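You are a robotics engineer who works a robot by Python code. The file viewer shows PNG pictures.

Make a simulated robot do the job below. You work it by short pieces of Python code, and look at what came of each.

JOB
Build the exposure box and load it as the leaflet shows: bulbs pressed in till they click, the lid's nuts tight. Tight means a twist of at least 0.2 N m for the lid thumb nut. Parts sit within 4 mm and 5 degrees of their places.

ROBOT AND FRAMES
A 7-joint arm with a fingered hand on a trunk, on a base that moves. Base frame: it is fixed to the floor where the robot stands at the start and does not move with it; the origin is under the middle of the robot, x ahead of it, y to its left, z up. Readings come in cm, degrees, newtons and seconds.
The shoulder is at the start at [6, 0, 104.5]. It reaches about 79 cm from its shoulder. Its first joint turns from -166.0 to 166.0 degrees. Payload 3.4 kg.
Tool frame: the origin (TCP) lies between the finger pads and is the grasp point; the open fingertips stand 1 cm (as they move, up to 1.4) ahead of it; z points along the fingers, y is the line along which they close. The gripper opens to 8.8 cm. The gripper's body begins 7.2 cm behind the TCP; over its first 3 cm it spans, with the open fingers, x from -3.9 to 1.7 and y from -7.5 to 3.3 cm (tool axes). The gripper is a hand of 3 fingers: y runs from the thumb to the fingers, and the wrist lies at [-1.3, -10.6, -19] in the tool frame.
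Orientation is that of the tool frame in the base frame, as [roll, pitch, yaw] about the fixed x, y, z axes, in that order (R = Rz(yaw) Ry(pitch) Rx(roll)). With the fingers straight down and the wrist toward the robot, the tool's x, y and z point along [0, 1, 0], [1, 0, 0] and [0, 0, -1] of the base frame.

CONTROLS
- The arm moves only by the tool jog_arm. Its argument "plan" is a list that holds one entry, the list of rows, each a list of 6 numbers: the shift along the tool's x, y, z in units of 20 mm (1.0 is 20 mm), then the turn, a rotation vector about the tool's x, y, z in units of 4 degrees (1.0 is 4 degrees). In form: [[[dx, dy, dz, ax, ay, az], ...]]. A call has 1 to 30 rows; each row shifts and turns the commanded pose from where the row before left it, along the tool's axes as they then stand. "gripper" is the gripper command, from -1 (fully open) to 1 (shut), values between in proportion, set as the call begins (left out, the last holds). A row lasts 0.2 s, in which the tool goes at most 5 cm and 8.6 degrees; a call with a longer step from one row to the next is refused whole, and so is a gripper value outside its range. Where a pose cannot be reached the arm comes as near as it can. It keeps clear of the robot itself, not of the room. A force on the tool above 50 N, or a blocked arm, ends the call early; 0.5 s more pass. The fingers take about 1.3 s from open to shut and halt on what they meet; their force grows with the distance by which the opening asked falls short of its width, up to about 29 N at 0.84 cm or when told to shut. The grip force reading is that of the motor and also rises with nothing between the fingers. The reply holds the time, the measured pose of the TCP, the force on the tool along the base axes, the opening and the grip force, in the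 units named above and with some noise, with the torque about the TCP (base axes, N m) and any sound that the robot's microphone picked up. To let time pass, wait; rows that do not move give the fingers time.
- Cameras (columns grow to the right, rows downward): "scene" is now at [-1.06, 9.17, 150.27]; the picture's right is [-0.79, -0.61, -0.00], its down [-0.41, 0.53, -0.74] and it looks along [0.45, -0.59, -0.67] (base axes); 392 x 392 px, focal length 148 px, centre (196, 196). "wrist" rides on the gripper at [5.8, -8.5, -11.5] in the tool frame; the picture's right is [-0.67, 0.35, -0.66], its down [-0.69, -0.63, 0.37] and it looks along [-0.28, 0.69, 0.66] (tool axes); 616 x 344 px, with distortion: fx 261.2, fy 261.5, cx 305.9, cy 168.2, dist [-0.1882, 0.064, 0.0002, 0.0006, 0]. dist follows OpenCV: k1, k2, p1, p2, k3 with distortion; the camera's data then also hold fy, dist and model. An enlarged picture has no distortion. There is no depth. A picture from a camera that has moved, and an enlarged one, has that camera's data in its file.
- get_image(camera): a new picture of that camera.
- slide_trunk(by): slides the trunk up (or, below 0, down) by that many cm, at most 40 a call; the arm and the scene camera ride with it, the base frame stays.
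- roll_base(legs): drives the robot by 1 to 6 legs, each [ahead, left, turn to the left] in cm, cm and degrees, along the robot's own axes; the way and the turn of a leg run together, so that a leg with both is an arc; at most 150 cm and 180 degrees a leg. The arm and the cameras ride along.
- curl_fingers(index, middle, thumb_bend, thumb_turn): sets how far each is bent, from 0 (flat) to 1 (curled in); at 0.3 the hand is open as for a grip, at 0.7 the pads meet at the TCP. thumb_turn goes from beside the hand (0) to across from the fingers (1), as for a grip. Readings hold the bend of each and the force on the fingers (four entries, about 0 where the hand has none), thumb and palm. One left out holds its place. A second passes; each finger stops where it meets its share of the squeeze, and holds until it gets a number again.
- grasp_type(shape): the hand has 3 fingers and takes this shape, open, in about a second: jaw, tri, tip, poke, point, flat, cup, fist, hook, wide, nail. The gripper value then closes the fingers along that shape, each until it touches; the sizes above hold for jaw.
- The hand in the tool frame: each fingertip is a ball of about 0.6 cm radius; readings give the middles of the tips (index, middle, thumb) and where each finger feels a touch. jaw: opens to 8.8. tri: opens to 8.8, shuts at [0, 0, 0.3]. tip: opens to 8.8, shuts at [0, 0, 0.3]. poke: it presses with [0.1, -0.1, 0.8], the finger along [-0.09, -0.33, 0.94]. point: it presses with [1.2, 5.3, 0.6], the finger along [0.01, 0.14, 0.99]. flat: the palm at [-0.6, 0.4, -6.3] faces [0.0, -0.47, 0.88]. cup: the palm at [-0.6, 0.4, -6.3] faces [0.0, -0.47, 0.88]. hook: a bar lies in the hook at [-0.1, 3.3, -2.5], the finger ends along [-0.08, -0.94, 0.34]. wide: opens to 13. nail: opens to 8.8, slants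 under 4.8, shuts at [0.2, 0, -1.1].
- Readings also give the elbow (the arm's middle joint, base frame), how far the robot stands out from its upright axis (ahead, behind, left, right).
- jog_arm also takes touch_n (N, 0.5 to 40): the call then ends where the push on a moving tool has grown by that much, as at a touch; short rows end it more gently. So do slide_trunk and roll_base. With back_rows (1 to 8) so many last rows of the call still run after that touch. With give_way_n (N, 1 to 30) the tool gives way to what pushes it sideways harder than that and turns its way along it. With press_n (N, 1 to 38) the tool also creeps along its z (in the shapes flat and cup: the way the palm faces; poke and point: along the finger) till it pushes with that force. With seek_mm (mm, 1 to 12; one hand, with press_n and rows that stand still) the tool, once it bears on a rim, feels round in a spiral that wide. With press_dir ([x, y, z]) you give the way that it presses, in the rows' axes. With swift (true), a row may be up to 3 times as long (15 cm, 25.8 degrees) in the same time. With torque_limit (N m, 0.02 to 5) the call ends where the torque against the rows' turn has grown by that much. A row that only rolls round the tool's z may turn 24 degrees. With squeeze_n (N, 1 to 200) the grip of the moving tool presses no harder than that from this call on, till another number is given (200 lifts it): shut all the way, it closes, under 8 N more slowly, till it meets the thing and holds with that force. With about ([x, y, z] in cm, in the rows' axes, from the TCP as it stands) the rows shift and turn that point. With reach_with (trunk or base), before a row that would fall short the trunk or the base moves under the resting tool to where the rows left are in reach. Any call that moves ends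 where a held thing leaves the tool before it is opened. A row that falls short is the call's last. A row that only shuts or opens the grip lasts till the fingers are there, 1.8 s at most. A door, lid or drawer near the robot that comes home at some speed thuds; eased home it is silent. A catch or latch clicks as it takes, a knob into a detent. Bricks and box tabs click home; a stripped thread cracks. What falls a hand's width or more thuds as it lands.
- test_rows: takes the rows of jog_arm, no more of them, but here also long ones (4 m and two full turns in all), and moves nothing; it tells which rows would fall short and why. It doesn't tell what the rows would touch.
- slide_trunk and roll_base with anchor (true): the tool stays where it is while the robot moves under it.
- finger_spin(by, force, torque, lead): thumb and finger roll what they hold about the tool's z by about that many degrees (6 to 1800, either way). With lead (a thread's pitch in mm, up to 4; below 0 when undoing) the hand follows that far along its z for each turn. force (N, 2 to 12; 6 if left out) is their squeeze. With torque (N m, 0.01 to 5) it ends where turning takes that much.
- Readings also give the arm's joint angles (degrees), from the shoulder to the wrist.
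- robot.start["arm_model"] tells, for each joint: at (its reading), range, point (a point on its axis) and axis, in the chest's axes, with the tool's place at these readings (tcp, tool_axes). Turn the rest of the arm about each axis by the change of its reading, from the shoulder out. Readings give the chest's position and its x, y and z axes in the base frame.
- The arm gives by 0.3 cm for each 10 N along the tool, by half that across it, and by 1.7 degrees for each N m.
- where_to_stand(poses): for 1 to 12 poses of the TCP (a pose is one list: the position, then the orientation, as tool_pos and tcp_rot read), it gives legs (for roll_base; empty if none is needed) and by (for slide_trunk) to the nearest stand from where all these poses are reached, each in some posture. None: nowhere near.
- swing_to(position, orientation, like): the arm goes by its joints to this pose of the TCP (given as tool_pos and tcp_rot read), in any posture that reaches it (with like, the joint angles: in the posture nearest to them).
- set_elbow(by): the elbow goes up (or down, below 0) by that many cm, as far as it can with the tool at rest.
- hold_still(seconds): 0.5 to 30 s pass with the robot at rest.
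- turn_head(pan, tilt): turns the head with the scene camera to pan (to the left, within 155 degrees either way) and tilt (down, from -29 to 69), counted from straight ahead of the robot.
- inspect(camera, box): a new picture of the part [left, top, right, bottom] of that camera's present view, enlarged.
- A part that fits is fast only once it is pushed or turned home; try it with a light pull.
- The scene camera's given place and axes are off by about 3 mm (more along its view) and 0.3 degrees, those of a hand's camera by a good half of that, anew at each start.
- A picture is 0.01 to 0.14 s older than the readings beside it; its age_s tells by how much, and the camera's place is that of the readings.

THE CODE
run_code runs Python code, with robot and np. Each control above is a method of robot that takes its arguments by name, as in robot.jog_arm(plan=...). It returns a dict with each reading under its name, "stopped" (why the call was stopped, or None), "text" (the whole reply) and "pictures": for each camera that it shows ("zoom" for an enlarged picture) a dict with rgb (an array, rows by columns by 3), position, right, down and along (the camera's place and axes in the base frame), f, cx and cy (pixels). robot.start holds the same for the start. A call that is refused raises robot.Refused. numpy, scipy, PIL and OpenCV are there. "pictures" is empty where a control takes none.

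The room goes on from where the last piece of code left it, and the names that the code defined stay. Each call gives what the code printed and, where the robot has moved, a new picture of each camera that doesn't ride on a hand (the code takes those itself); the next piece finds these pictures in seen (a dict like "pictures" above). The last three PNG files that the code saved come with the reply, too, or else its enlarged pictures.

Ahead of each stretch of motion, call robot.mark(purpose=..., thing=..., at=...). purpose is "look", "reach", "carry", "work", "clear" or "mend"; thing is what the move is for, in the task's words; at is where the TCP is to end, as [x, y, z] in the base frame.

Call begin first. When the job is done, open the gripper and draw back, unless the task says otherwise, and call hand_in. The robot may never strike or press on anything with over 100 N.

Request:
begin()

```text
The code runs in /workdir/runs/start0.
time: 0.0
tool_pos: [13.89, -33.95, 111.74]
tcp_rot: [180.0, 0.1, 89.9]
contact_force: [-0.5, -0.3, 0.9]
ft_torque: [0.03, 0.01, -0.01]
grip_width: 8.73
gripper_force: 0.1
shape: jaw
bend: [0.3, 0.3, 0.3, 0.97]
finger forces: [0.1, 0.0, 0.0, 0.1, 0.0, 0.0]
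fingertips: [[0.48, 4.9, 0.2], [-0.94, 5.01, 0.32], [-0.03, -5.08, 0.11]]
joint angles: [-8.6, -24.4, -83.9, 94.3, 11.8, 79.2, -78.0]
elbow: [-3.81, -5.22, 128.39]
trunk travel left (down, up): [-51.8, 7.2]
robot x, y, heading: [0.18, 0.1, -0.0]
stands out: [24.5, 24.5, 23.7, 39.4]
chest position: [-0.08, -0.08, 104.48]
chest axes: [[1.0, 0.0, 0.0011], [0.0, 1.0, 0.0], [-0.0011, 0.0, 1.0]]
head pan, tilt: [-52.4, 42.0]
at 0 s; pictures: scene
```

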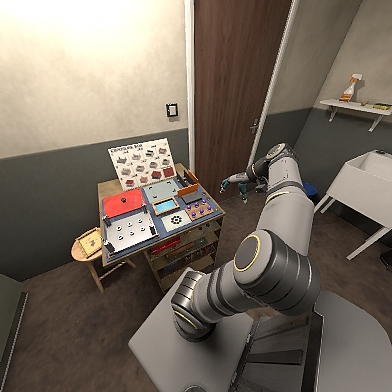

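```python
print(robot.start.keys())
print(robot.start['arm_model'])
r=robot.inspect(camera="scene",box=[100,130,185,200])
z=r['pictures']['zoom']; print({k:(v if k!='rgb' else v.shape) for k,v in z.items()})
r=robot.inspect(camera="scene",box=[95,165,230,275])
r=robot.inspect(camera="scene",box=[60,215,120,275])
```

```text
dict_keys(['stopped', 'text', 'time', 'tool_pos', 'tcp_rot', 'contact_force', 'ft_torque', 'grip_width', 'gripper_force', 'shape', 'bend', 'finger forces', 'fingertips', 'joint angles', 'elbow', 'trunk travel left (down, up)', 'robot x, y, heading', 'stands out', 'chest position', 'chest axes', 'head pan, tilt', 'pictures', 'arm_model'])
{'at': [-8.62, -24.42, -83.86, 94.29, 11.81, 79.23, -77.95], 'range': [[-164.0, 164.0], [-84.0, 118.0], [-147.0, 147.0], [2.0, 147.0], [-164.0, 164.0], [-115.0, 115.0], [-172.0, 172.0]], 'point': [[6.1, 0.0, -15.32], [6.11, 0.0, 0.03], [2.93, -0.49, 7.15], [-3.66, -4.93, 23.9], [-2.26, -14.95, 26.78], [3.56, -35.25, 26.27], [7.77, -35.26, 20.68]], 'axis': [[-0.0011, 0.0, -1.0], [-0.1499, 0.9887, 0.0002], [-0.4077, -0.062, 0.911], [0.8795, 0.2415, 0.4101], [0.2752, -0.9611, -0.0243], [0.7814, 0.209, 0.5879], [0.6016, -0.002, -0.7988]], 'slides': [False, False, False, False, False, False, False], 'tcp': [14.14, -34.02, 7.28], 'tool_axes': [[0.001, 1.0, -0.0018], [1.0, -0.001, -0.0003], [-0.0003, -0.0018, -1.0]]}
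{'position': array([ -1.06,   9.17, 150.27]), 'right': array([-0.7921, -0.6104, -0.0009]), 'down': array([-0.4076,  0.5299, -0.7437]), 'along': array([ 0.4544, -0.5887, -0.6685]), 'f': 680.2, 'cx': 442.7, 'cy': 339.0, 'age_s': 0.087, 'rgb': (392, 392, 3)}
at 0 s; pictures: 002_zoom.png, 003_zoom.png, 004_zoom.png
```

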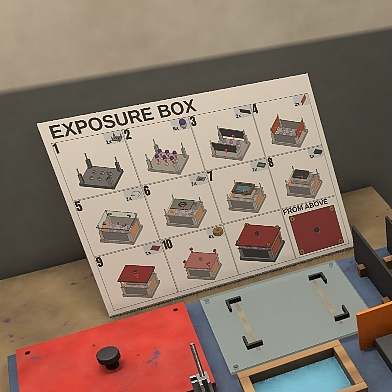

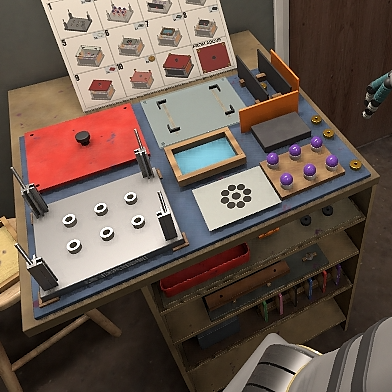

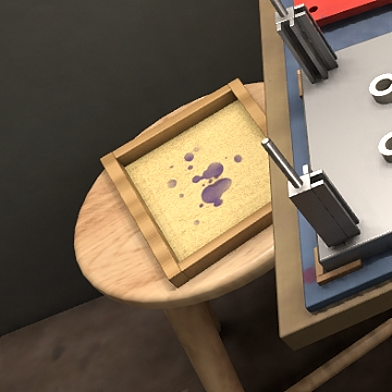

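```python
from PIL import Image
import cv2
def zoom(box,name=None,scale=2,cam="scene"):
    r=robot.inspect(camera=cam,box=list(box))
    z=r['pictures']['zoom']
    if name:
        im=Image.fromarray(z['rgb']); im=im.resize((im.width*scale,im.height*scale),Image.LANCZOS); im.save(name)
    return z
zoom([108,142,144,178],'a.png',3)
zoom([138,136,174,172],'b.png',3)
zoom([116,162,152,198],'c.png',3)
```

```text
at 0 s; pictures: a.png, b.png, c.png
```

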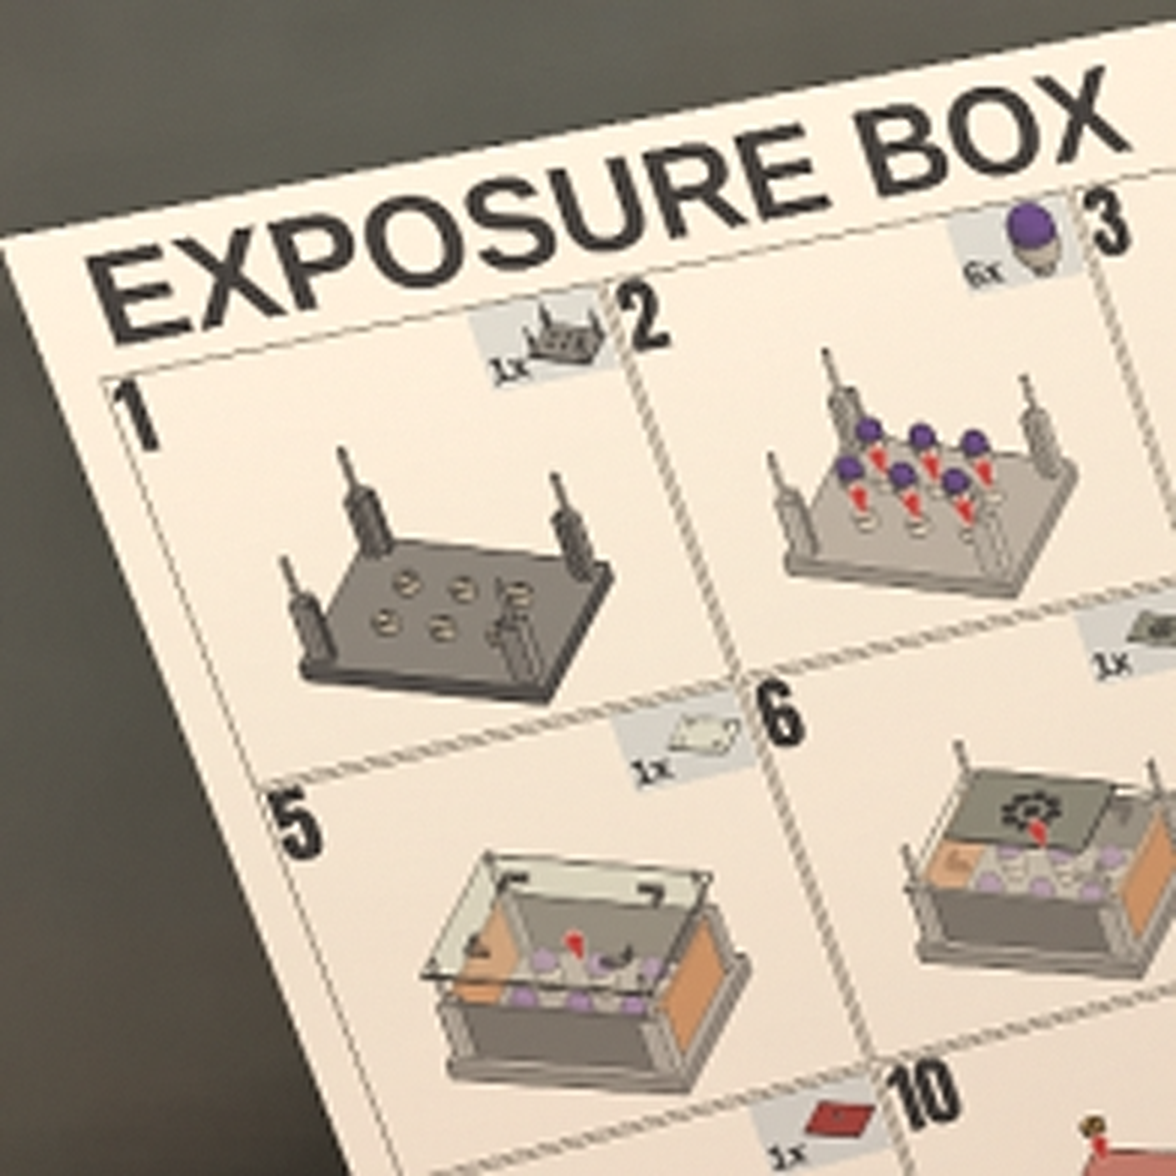

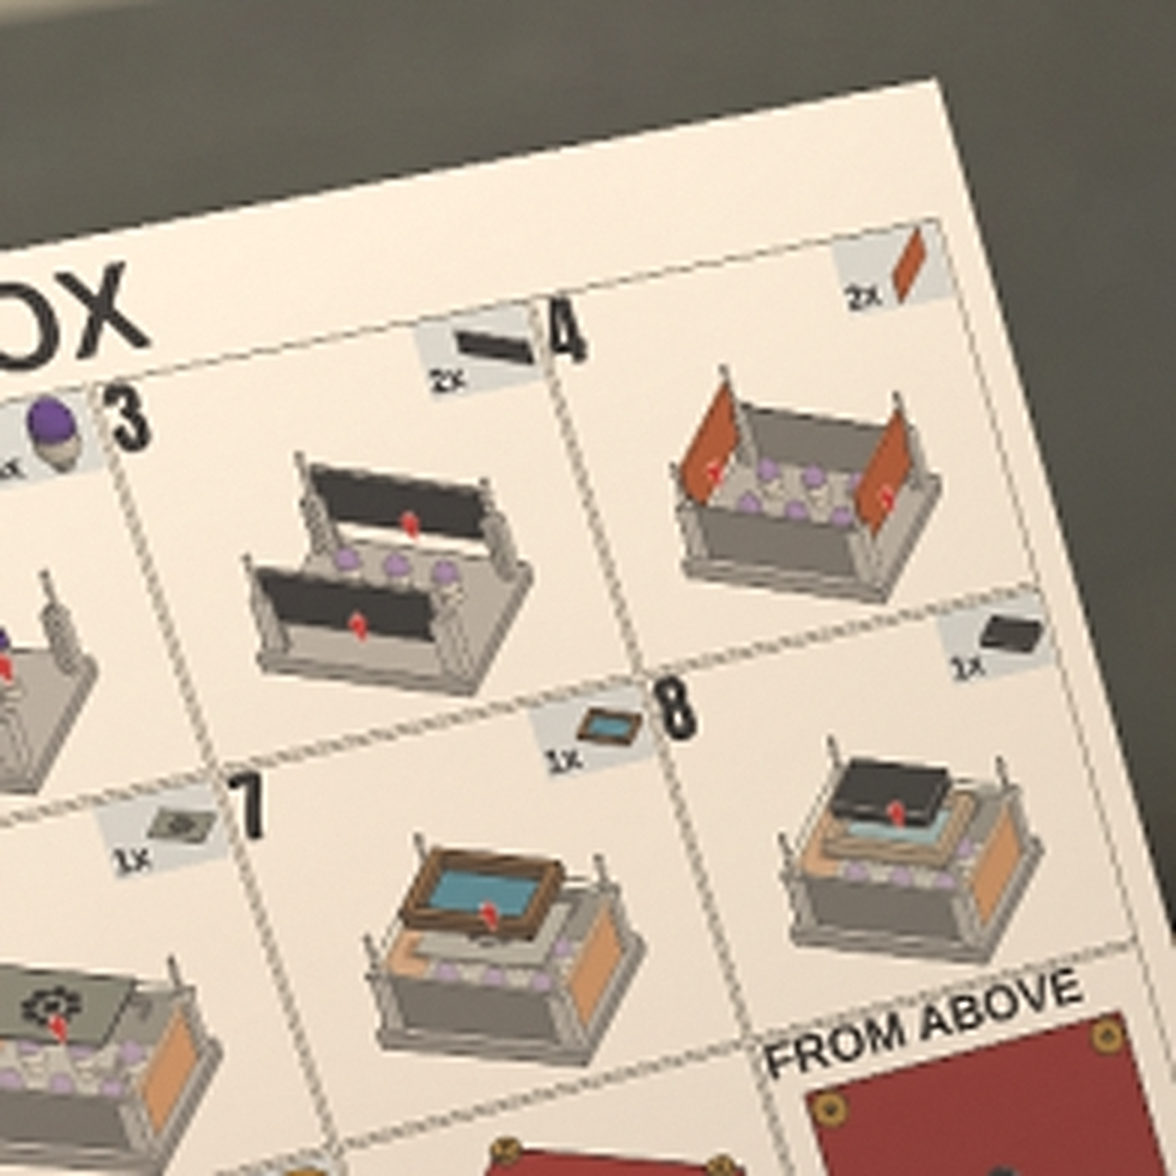

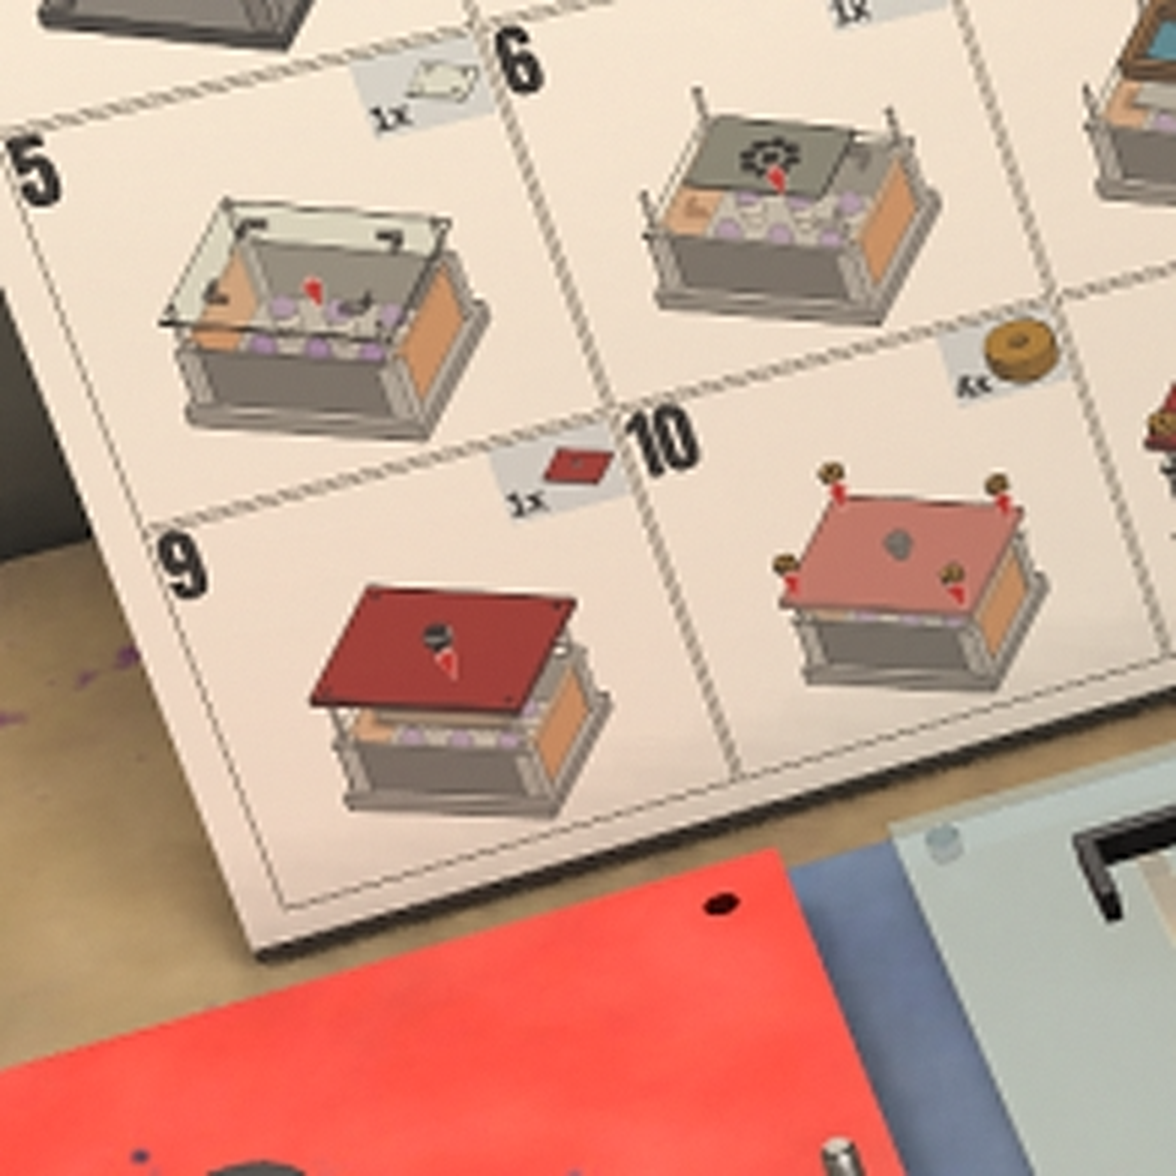

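```python
zoom([144,152,182,190],'a.png',3)
zoom([96,205,166,268],'b.png',3)
zoom([165,160,230,225],'c.png',3)
```

```text
at 0 s; pictures: a.png, b.png, c.png
```

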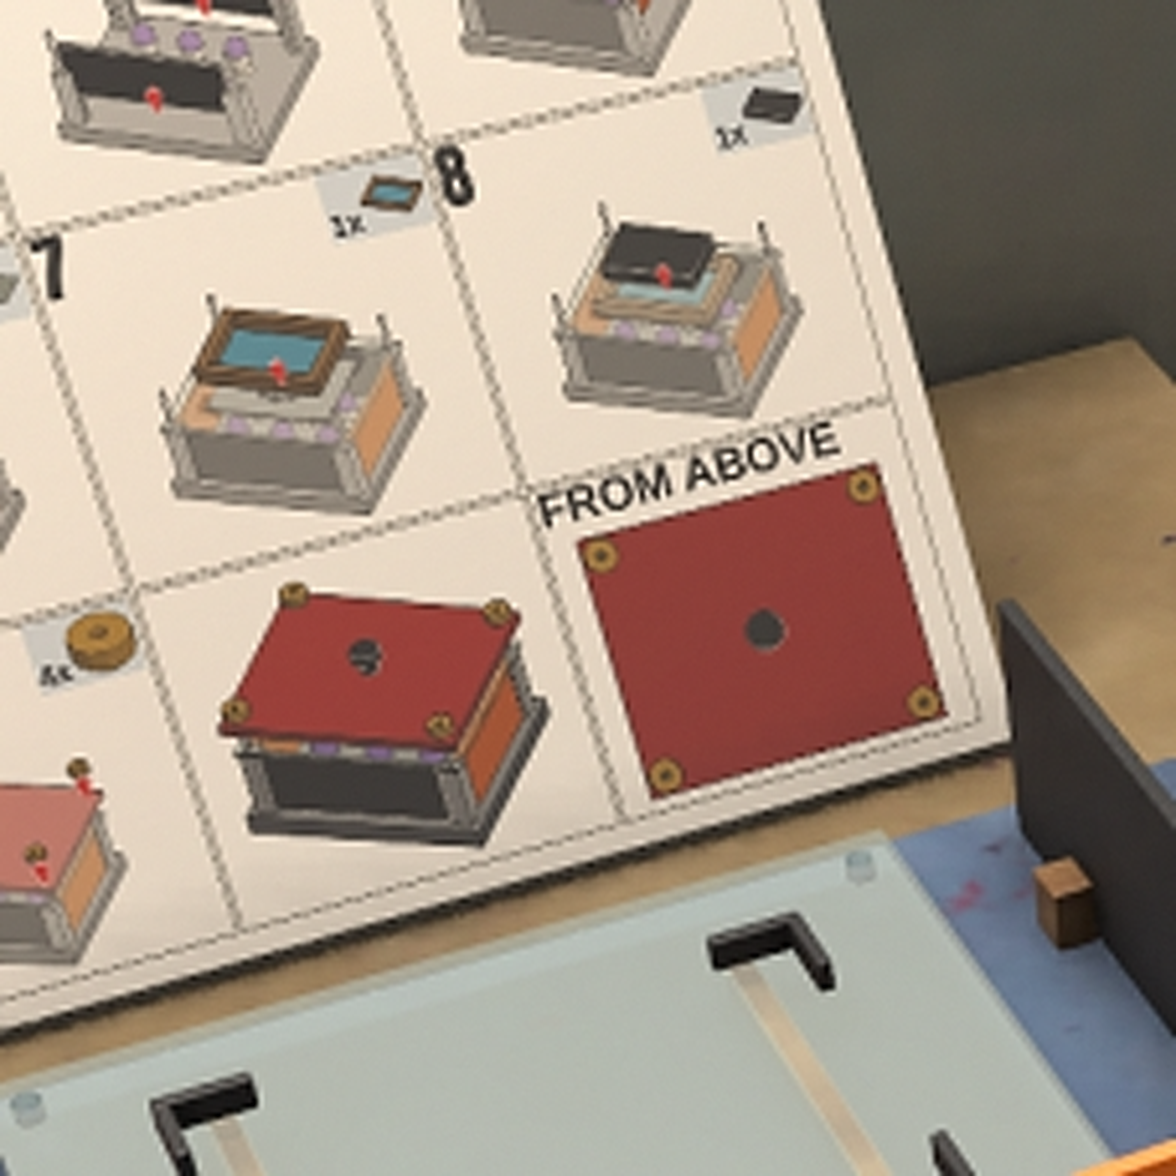

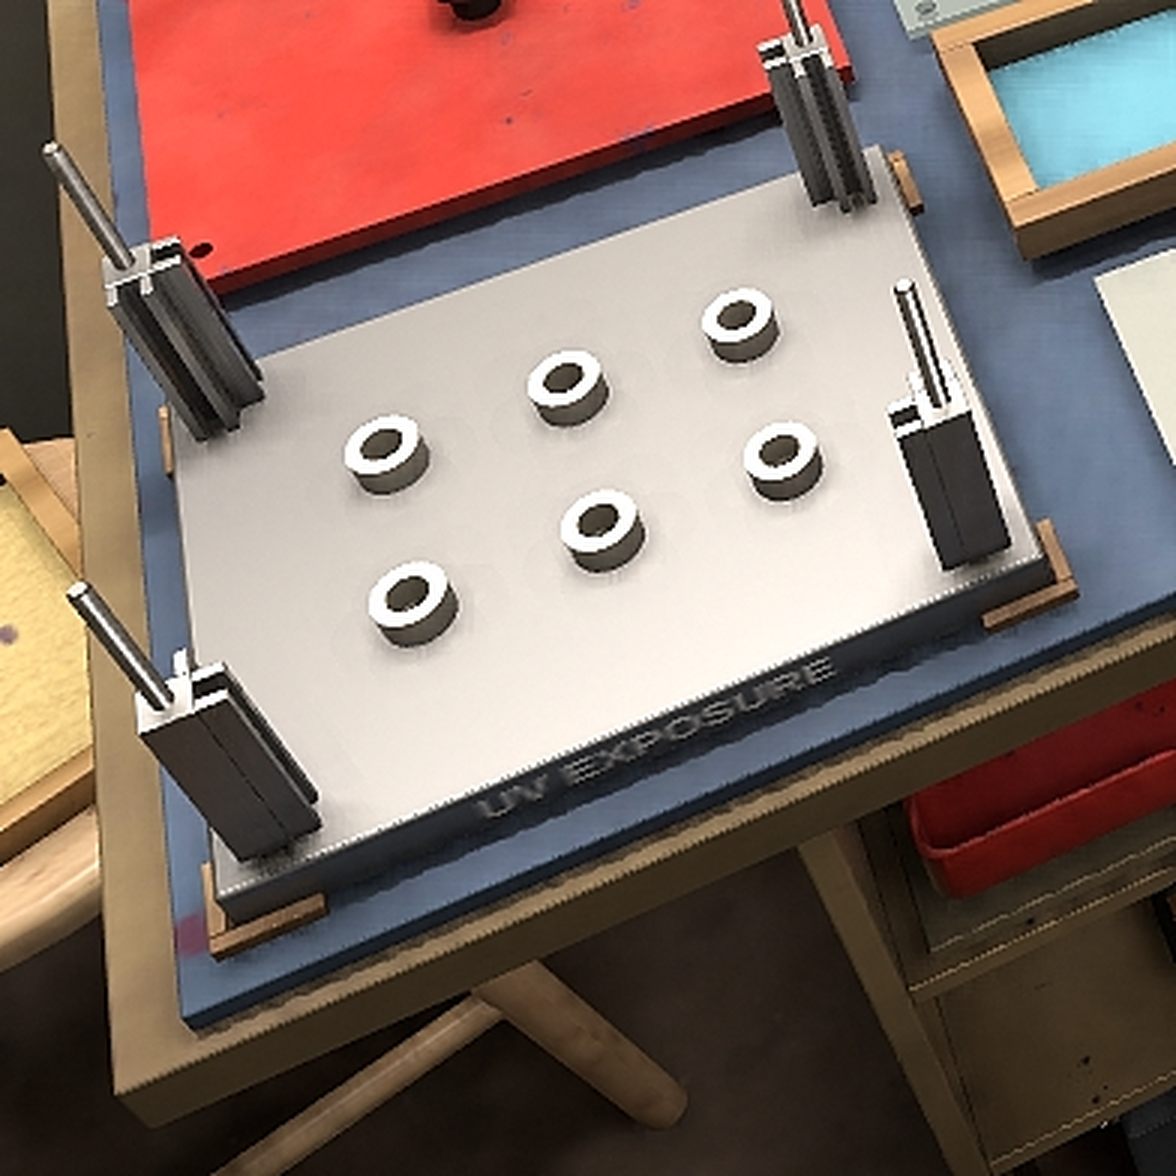

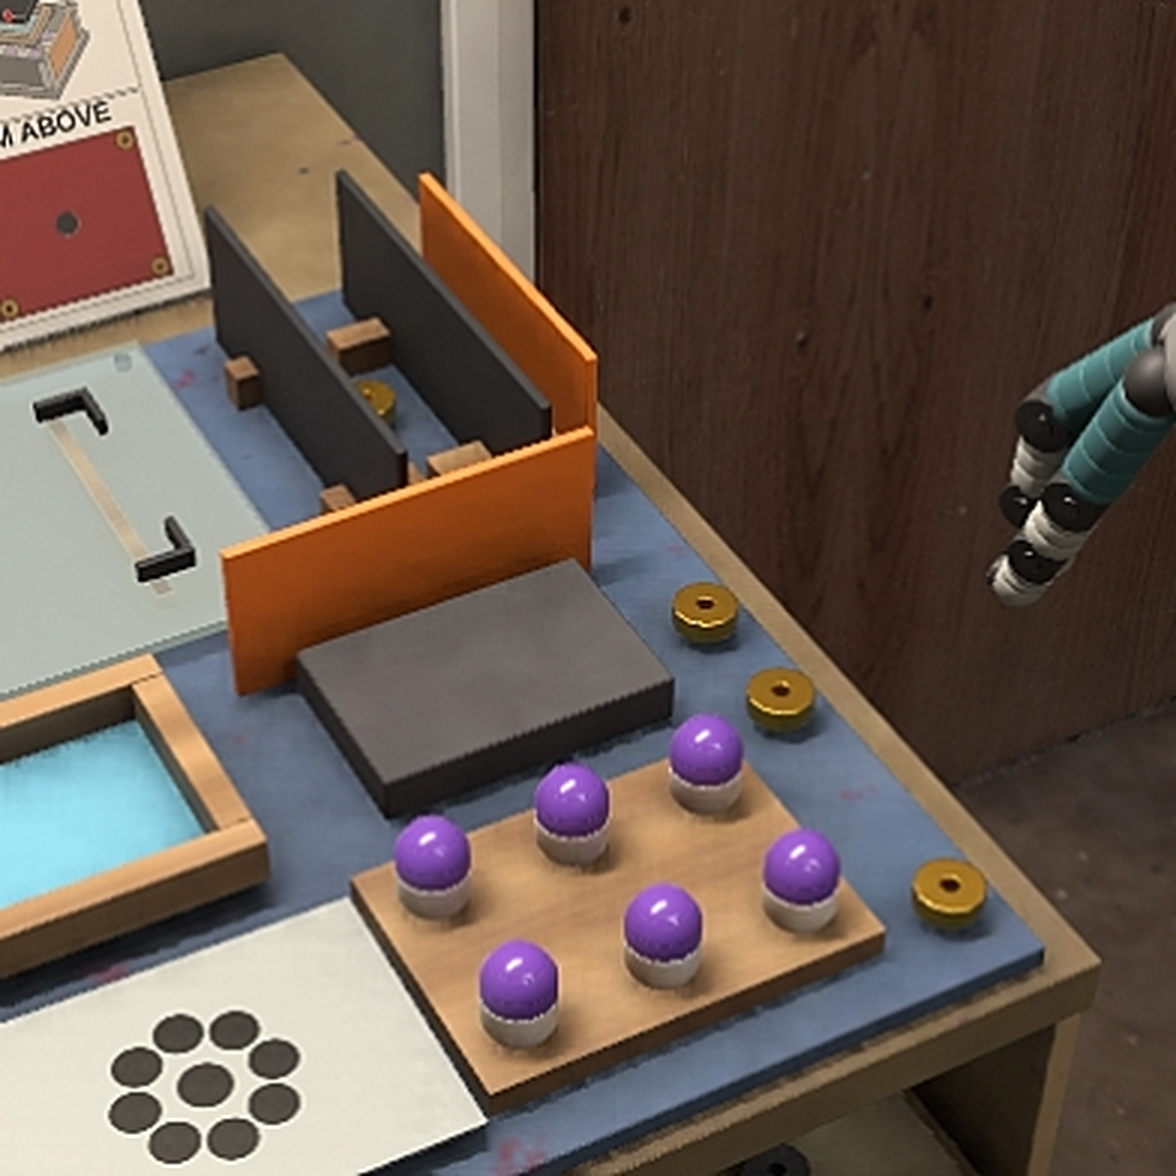

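```python
zoom([138,172,188,222],'a.png',3)
zoom([150,192,200,242],'b.png',3)
zoom([98,178,150,230],'c.png',3)
```

```text
at 0 s; pictures: a.png, b.png, c.png
```

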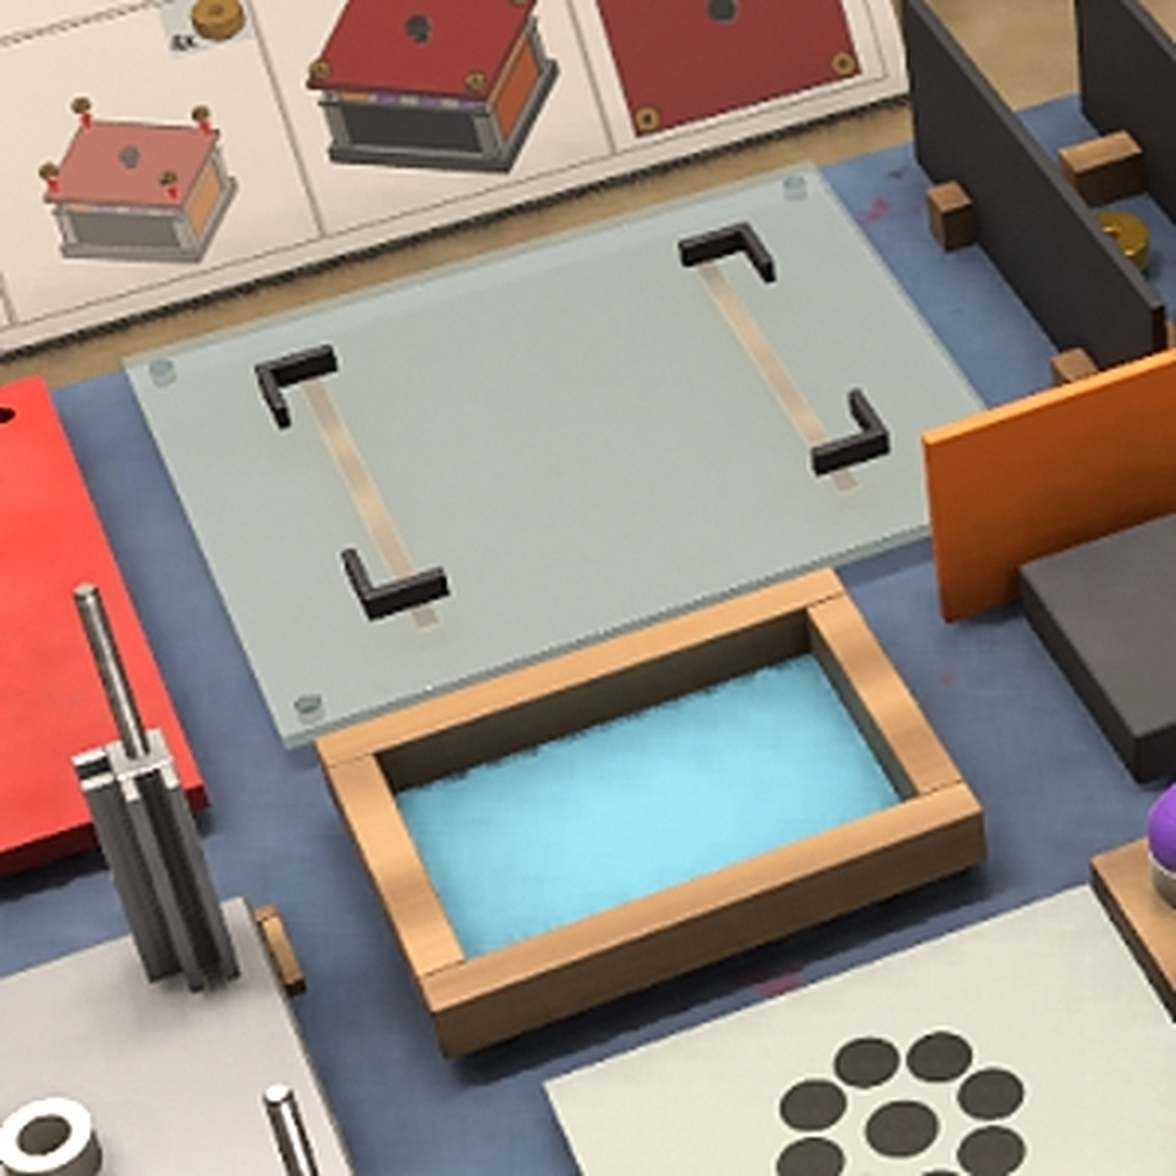

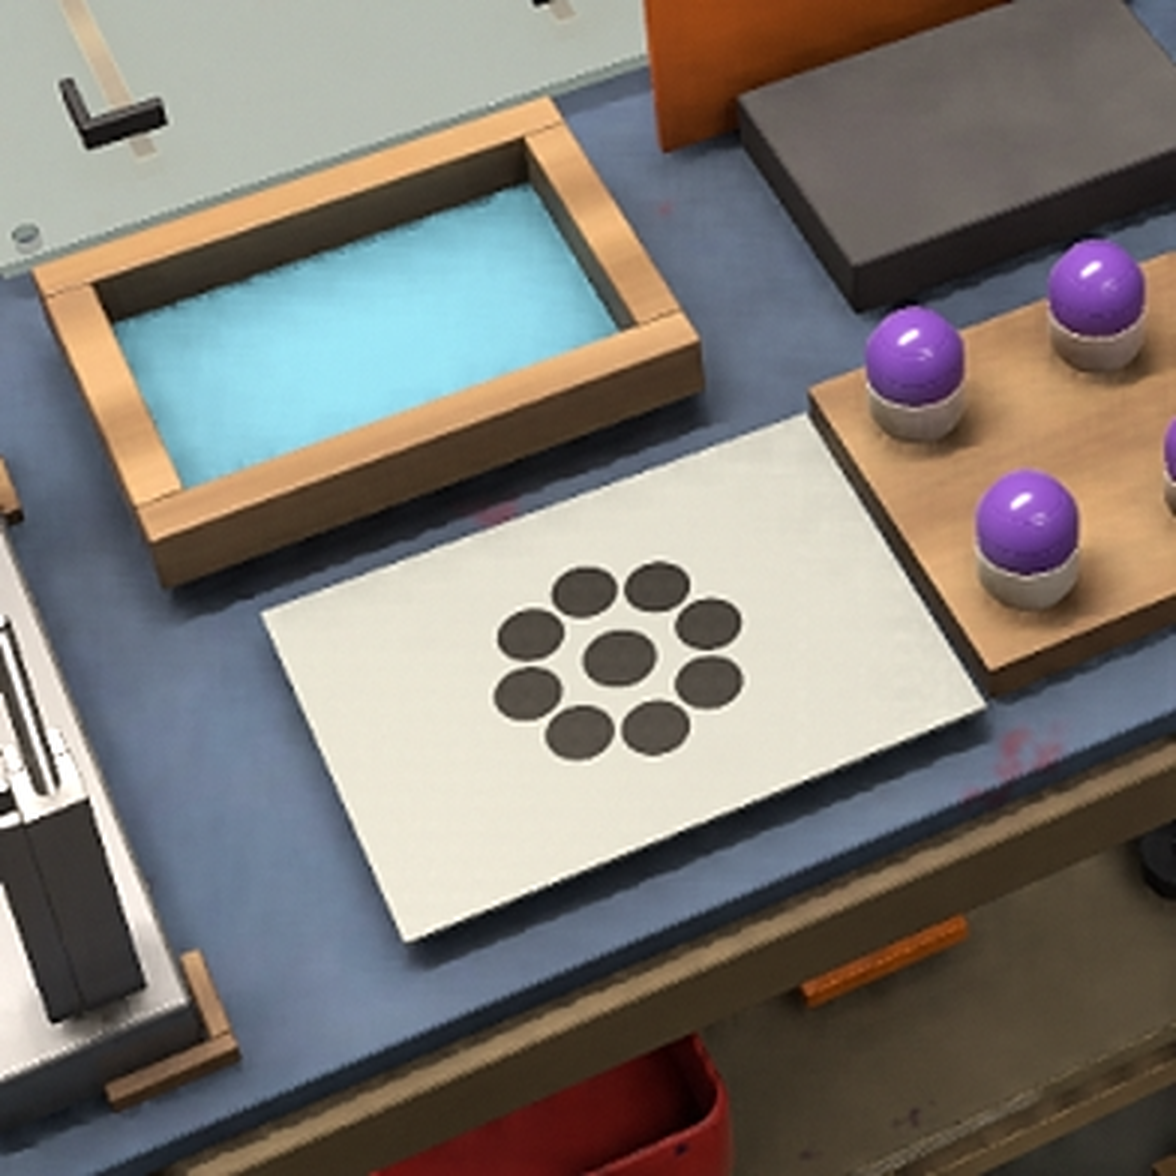

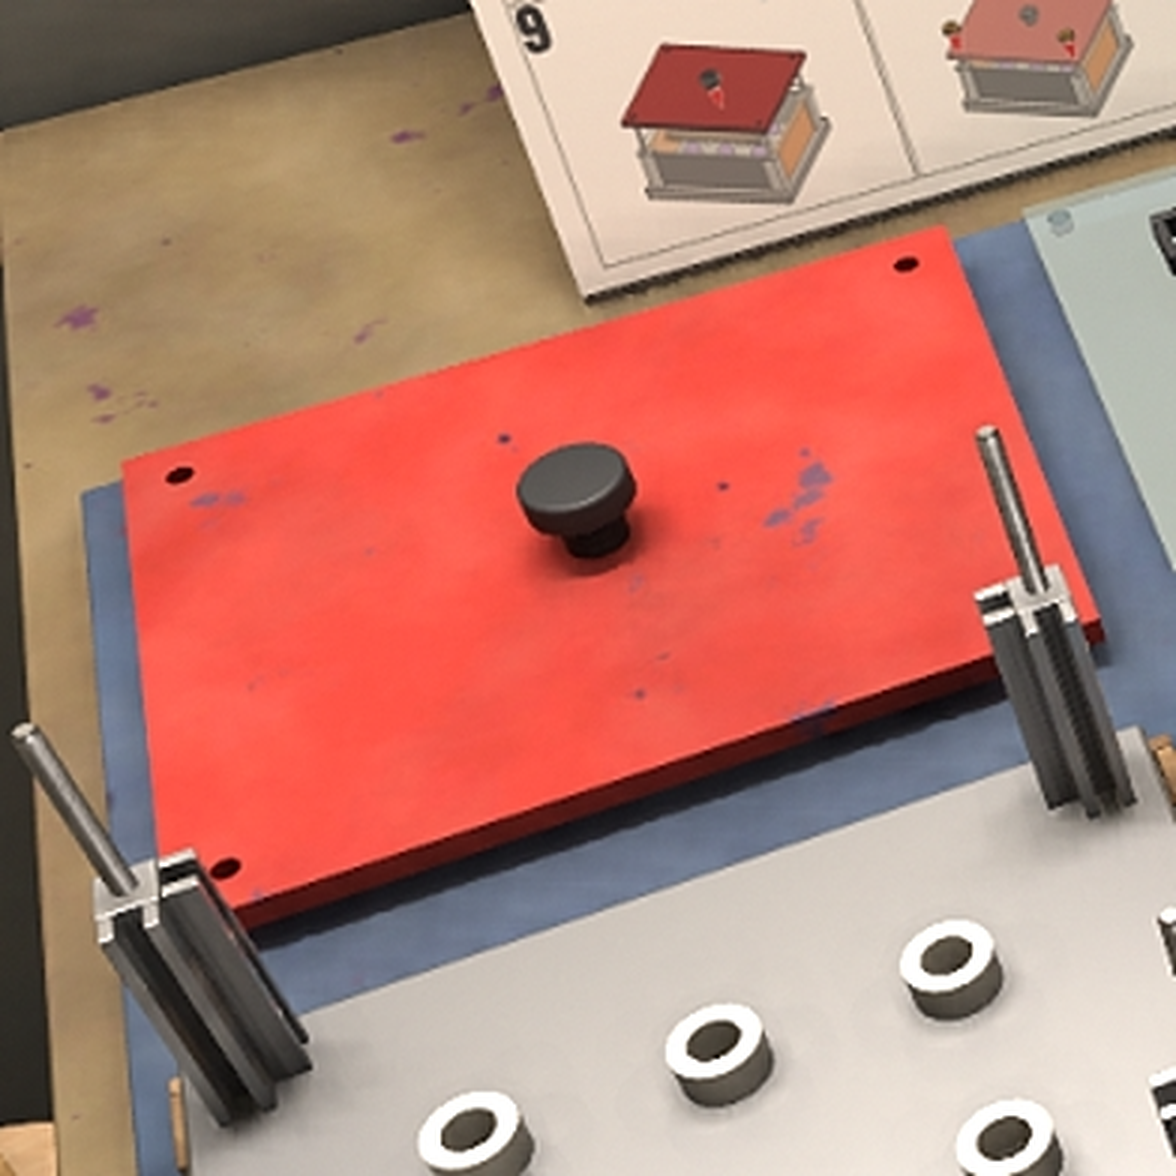

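```python
import pickle, json
from scipy.spatial.transform import Rotation as Rot
np.set_printoptions(precision=2,suppress=True,linewidth=160)
V={}
def grab(key,box,cam="scene"):
    z=zoom(box,cam=cam); V[key]=z; return z
for k,b in {'s0_base':[96,205,166,268],'s0_right':[165,160,230,225],'s0_glass':[138,172,188,222],'s0_film':[150,192,200,242],'s0_lid':[98,178,150,230]}.items(): grab(k,b)
r=robot.get_image(camera="wrist"); w=r['pictures']['wrist']; V['w0']=w
print({k:(v if k!='rgb' else v.shape) for k,v in w.items()})
Image.fromarray(w['rgb']).resize((1232,688),Image.LANCZOS).save('a.png')
s=robot.get_image(camera="scene")['pictures']['scene']; V['s0']=s
Image.fromarray(s['rgb']).resize((1176,1176),Image.LANCZOS).save('b.png')
```

```text
{'position': array([  5.29, -28.14, 123.19]), 'right': array([ 0.35, -0.67,  0.66]), 'down': array([-0.63, -0.69, -0.37]), 'along': array([ 0.7 , -0.29, -0.66]), 'f': 261.2, 'cx': 305.9, 'cy': 168.2, 'fy': 261.5, 'dist': array([-0.19,  0.06,  0.  ,  0.  ,  0.  ]), 'model': 'radial', 'age_s': 0.078, 'rgb': (344, 616, 3)}
at 0 s; pictures: a.png, b.png
```

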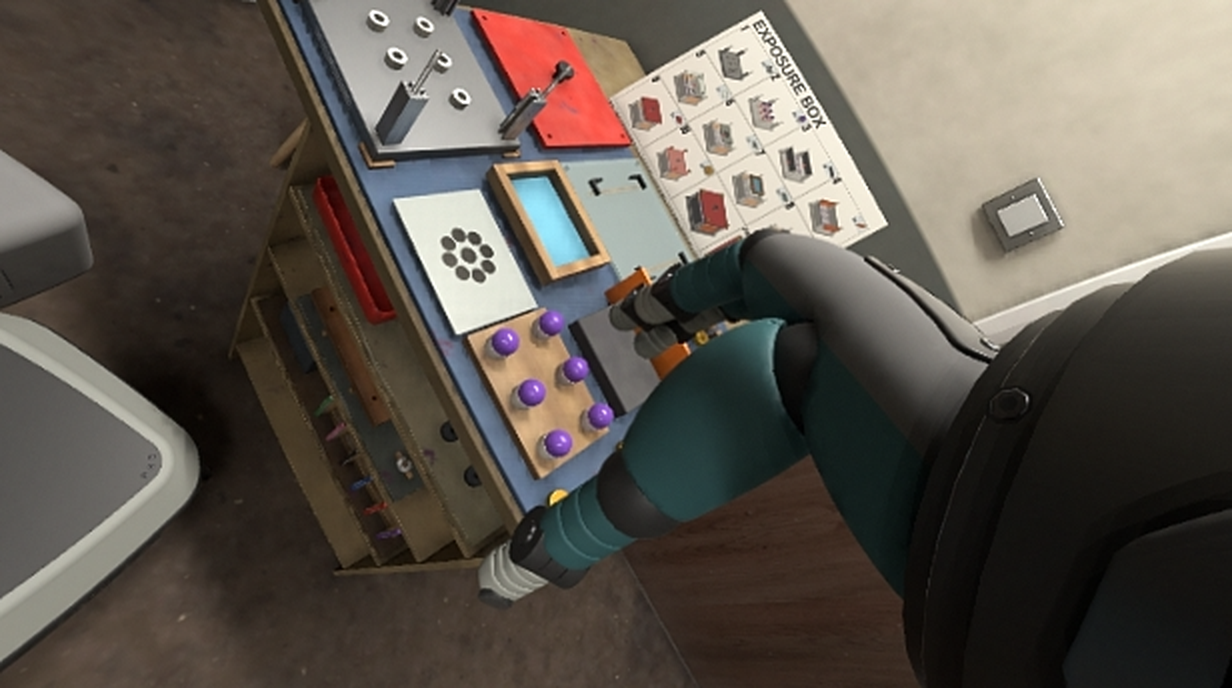

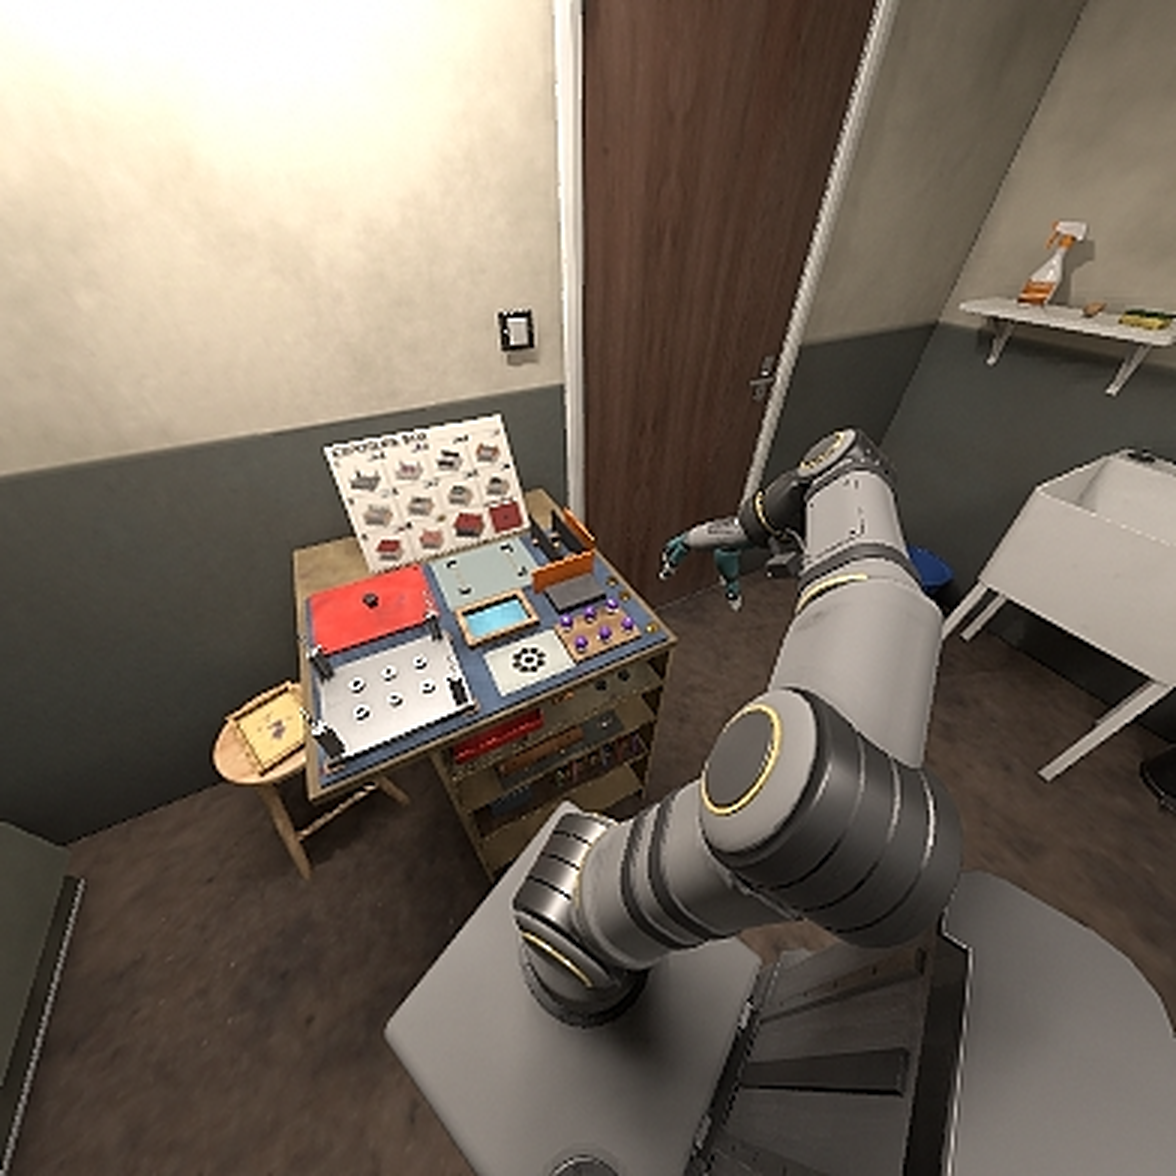

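```python
def save(z,name,scale=2):
    im=Image.fromarray(z['rgb']); im=im.resize((int(im.width*scale),int(im.height*scale)),Image.LANCZOS); im.save(name)
z=grab('w0_base',[160,0,290,90],'wrist'); save(z,'a.png'); print({k:(v if k!='rgb' else v.shape) for k,v in z.items()})
z=grab('w0_bulbs',[220,140,340,260],'wrist'); save(z,'b.png'); print({k:(v if k!='rgb' else v.shape) for k,v in z.items()})
z=grab('w0_film',[190,70,350,175],'wrist'); save(z,'c.png'); print({k:(v if k!='rgb' else v.shape) for k,v in z.items()})
print(repr(z['right']),list(z['right']))
```

```text
{'position': array([  5.29, -28.14, 123.19]), 'right': array([ 0.35, -0.67,  0.66]), 'down': array([-0.63, -0.69, -0.37]), 'along': array([ 0.7 , -0.29, -0.66]), 'f': 809.9, 'cx': 590.7, 'cy': 593.0, 'age_s': 0.078, 'rgb': (346, 616, 3)}
{'position': array([  5.29, -28.14, 123.19]), 'right': array([ 0.35, -0.67,  0.66]), 'down': array([-0.63, -0.69, -0.37]), 'along': array([ 0.7 , -0.29, -0.66]), 'f': 725.9, 'cx': 384.2, 'cy': 79.9, 'age_s': 0.078, 'rgb': (346, 616, 3)}
{'position': array([  5.29, -28.14, 123.19]), 'right': array([ 0.35, -0.67,  0.66]), 'down': array([-0.63, -0.69, -0.37]), 'along': array([ 0.7 , -0.29, -0.66]), 'f': 809.2, 'cx': 429.2, 'cy': 324.6, 'age_s': 0.078, 'rgb': (346, 616, 3)}
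array([ 0.35, -0.67,  0.66]) [np.float64(0.3474), np.float64(-0.6687), np.float64(0.6574)]
at 0 s; pictures: a.png, b.png, c.png
```

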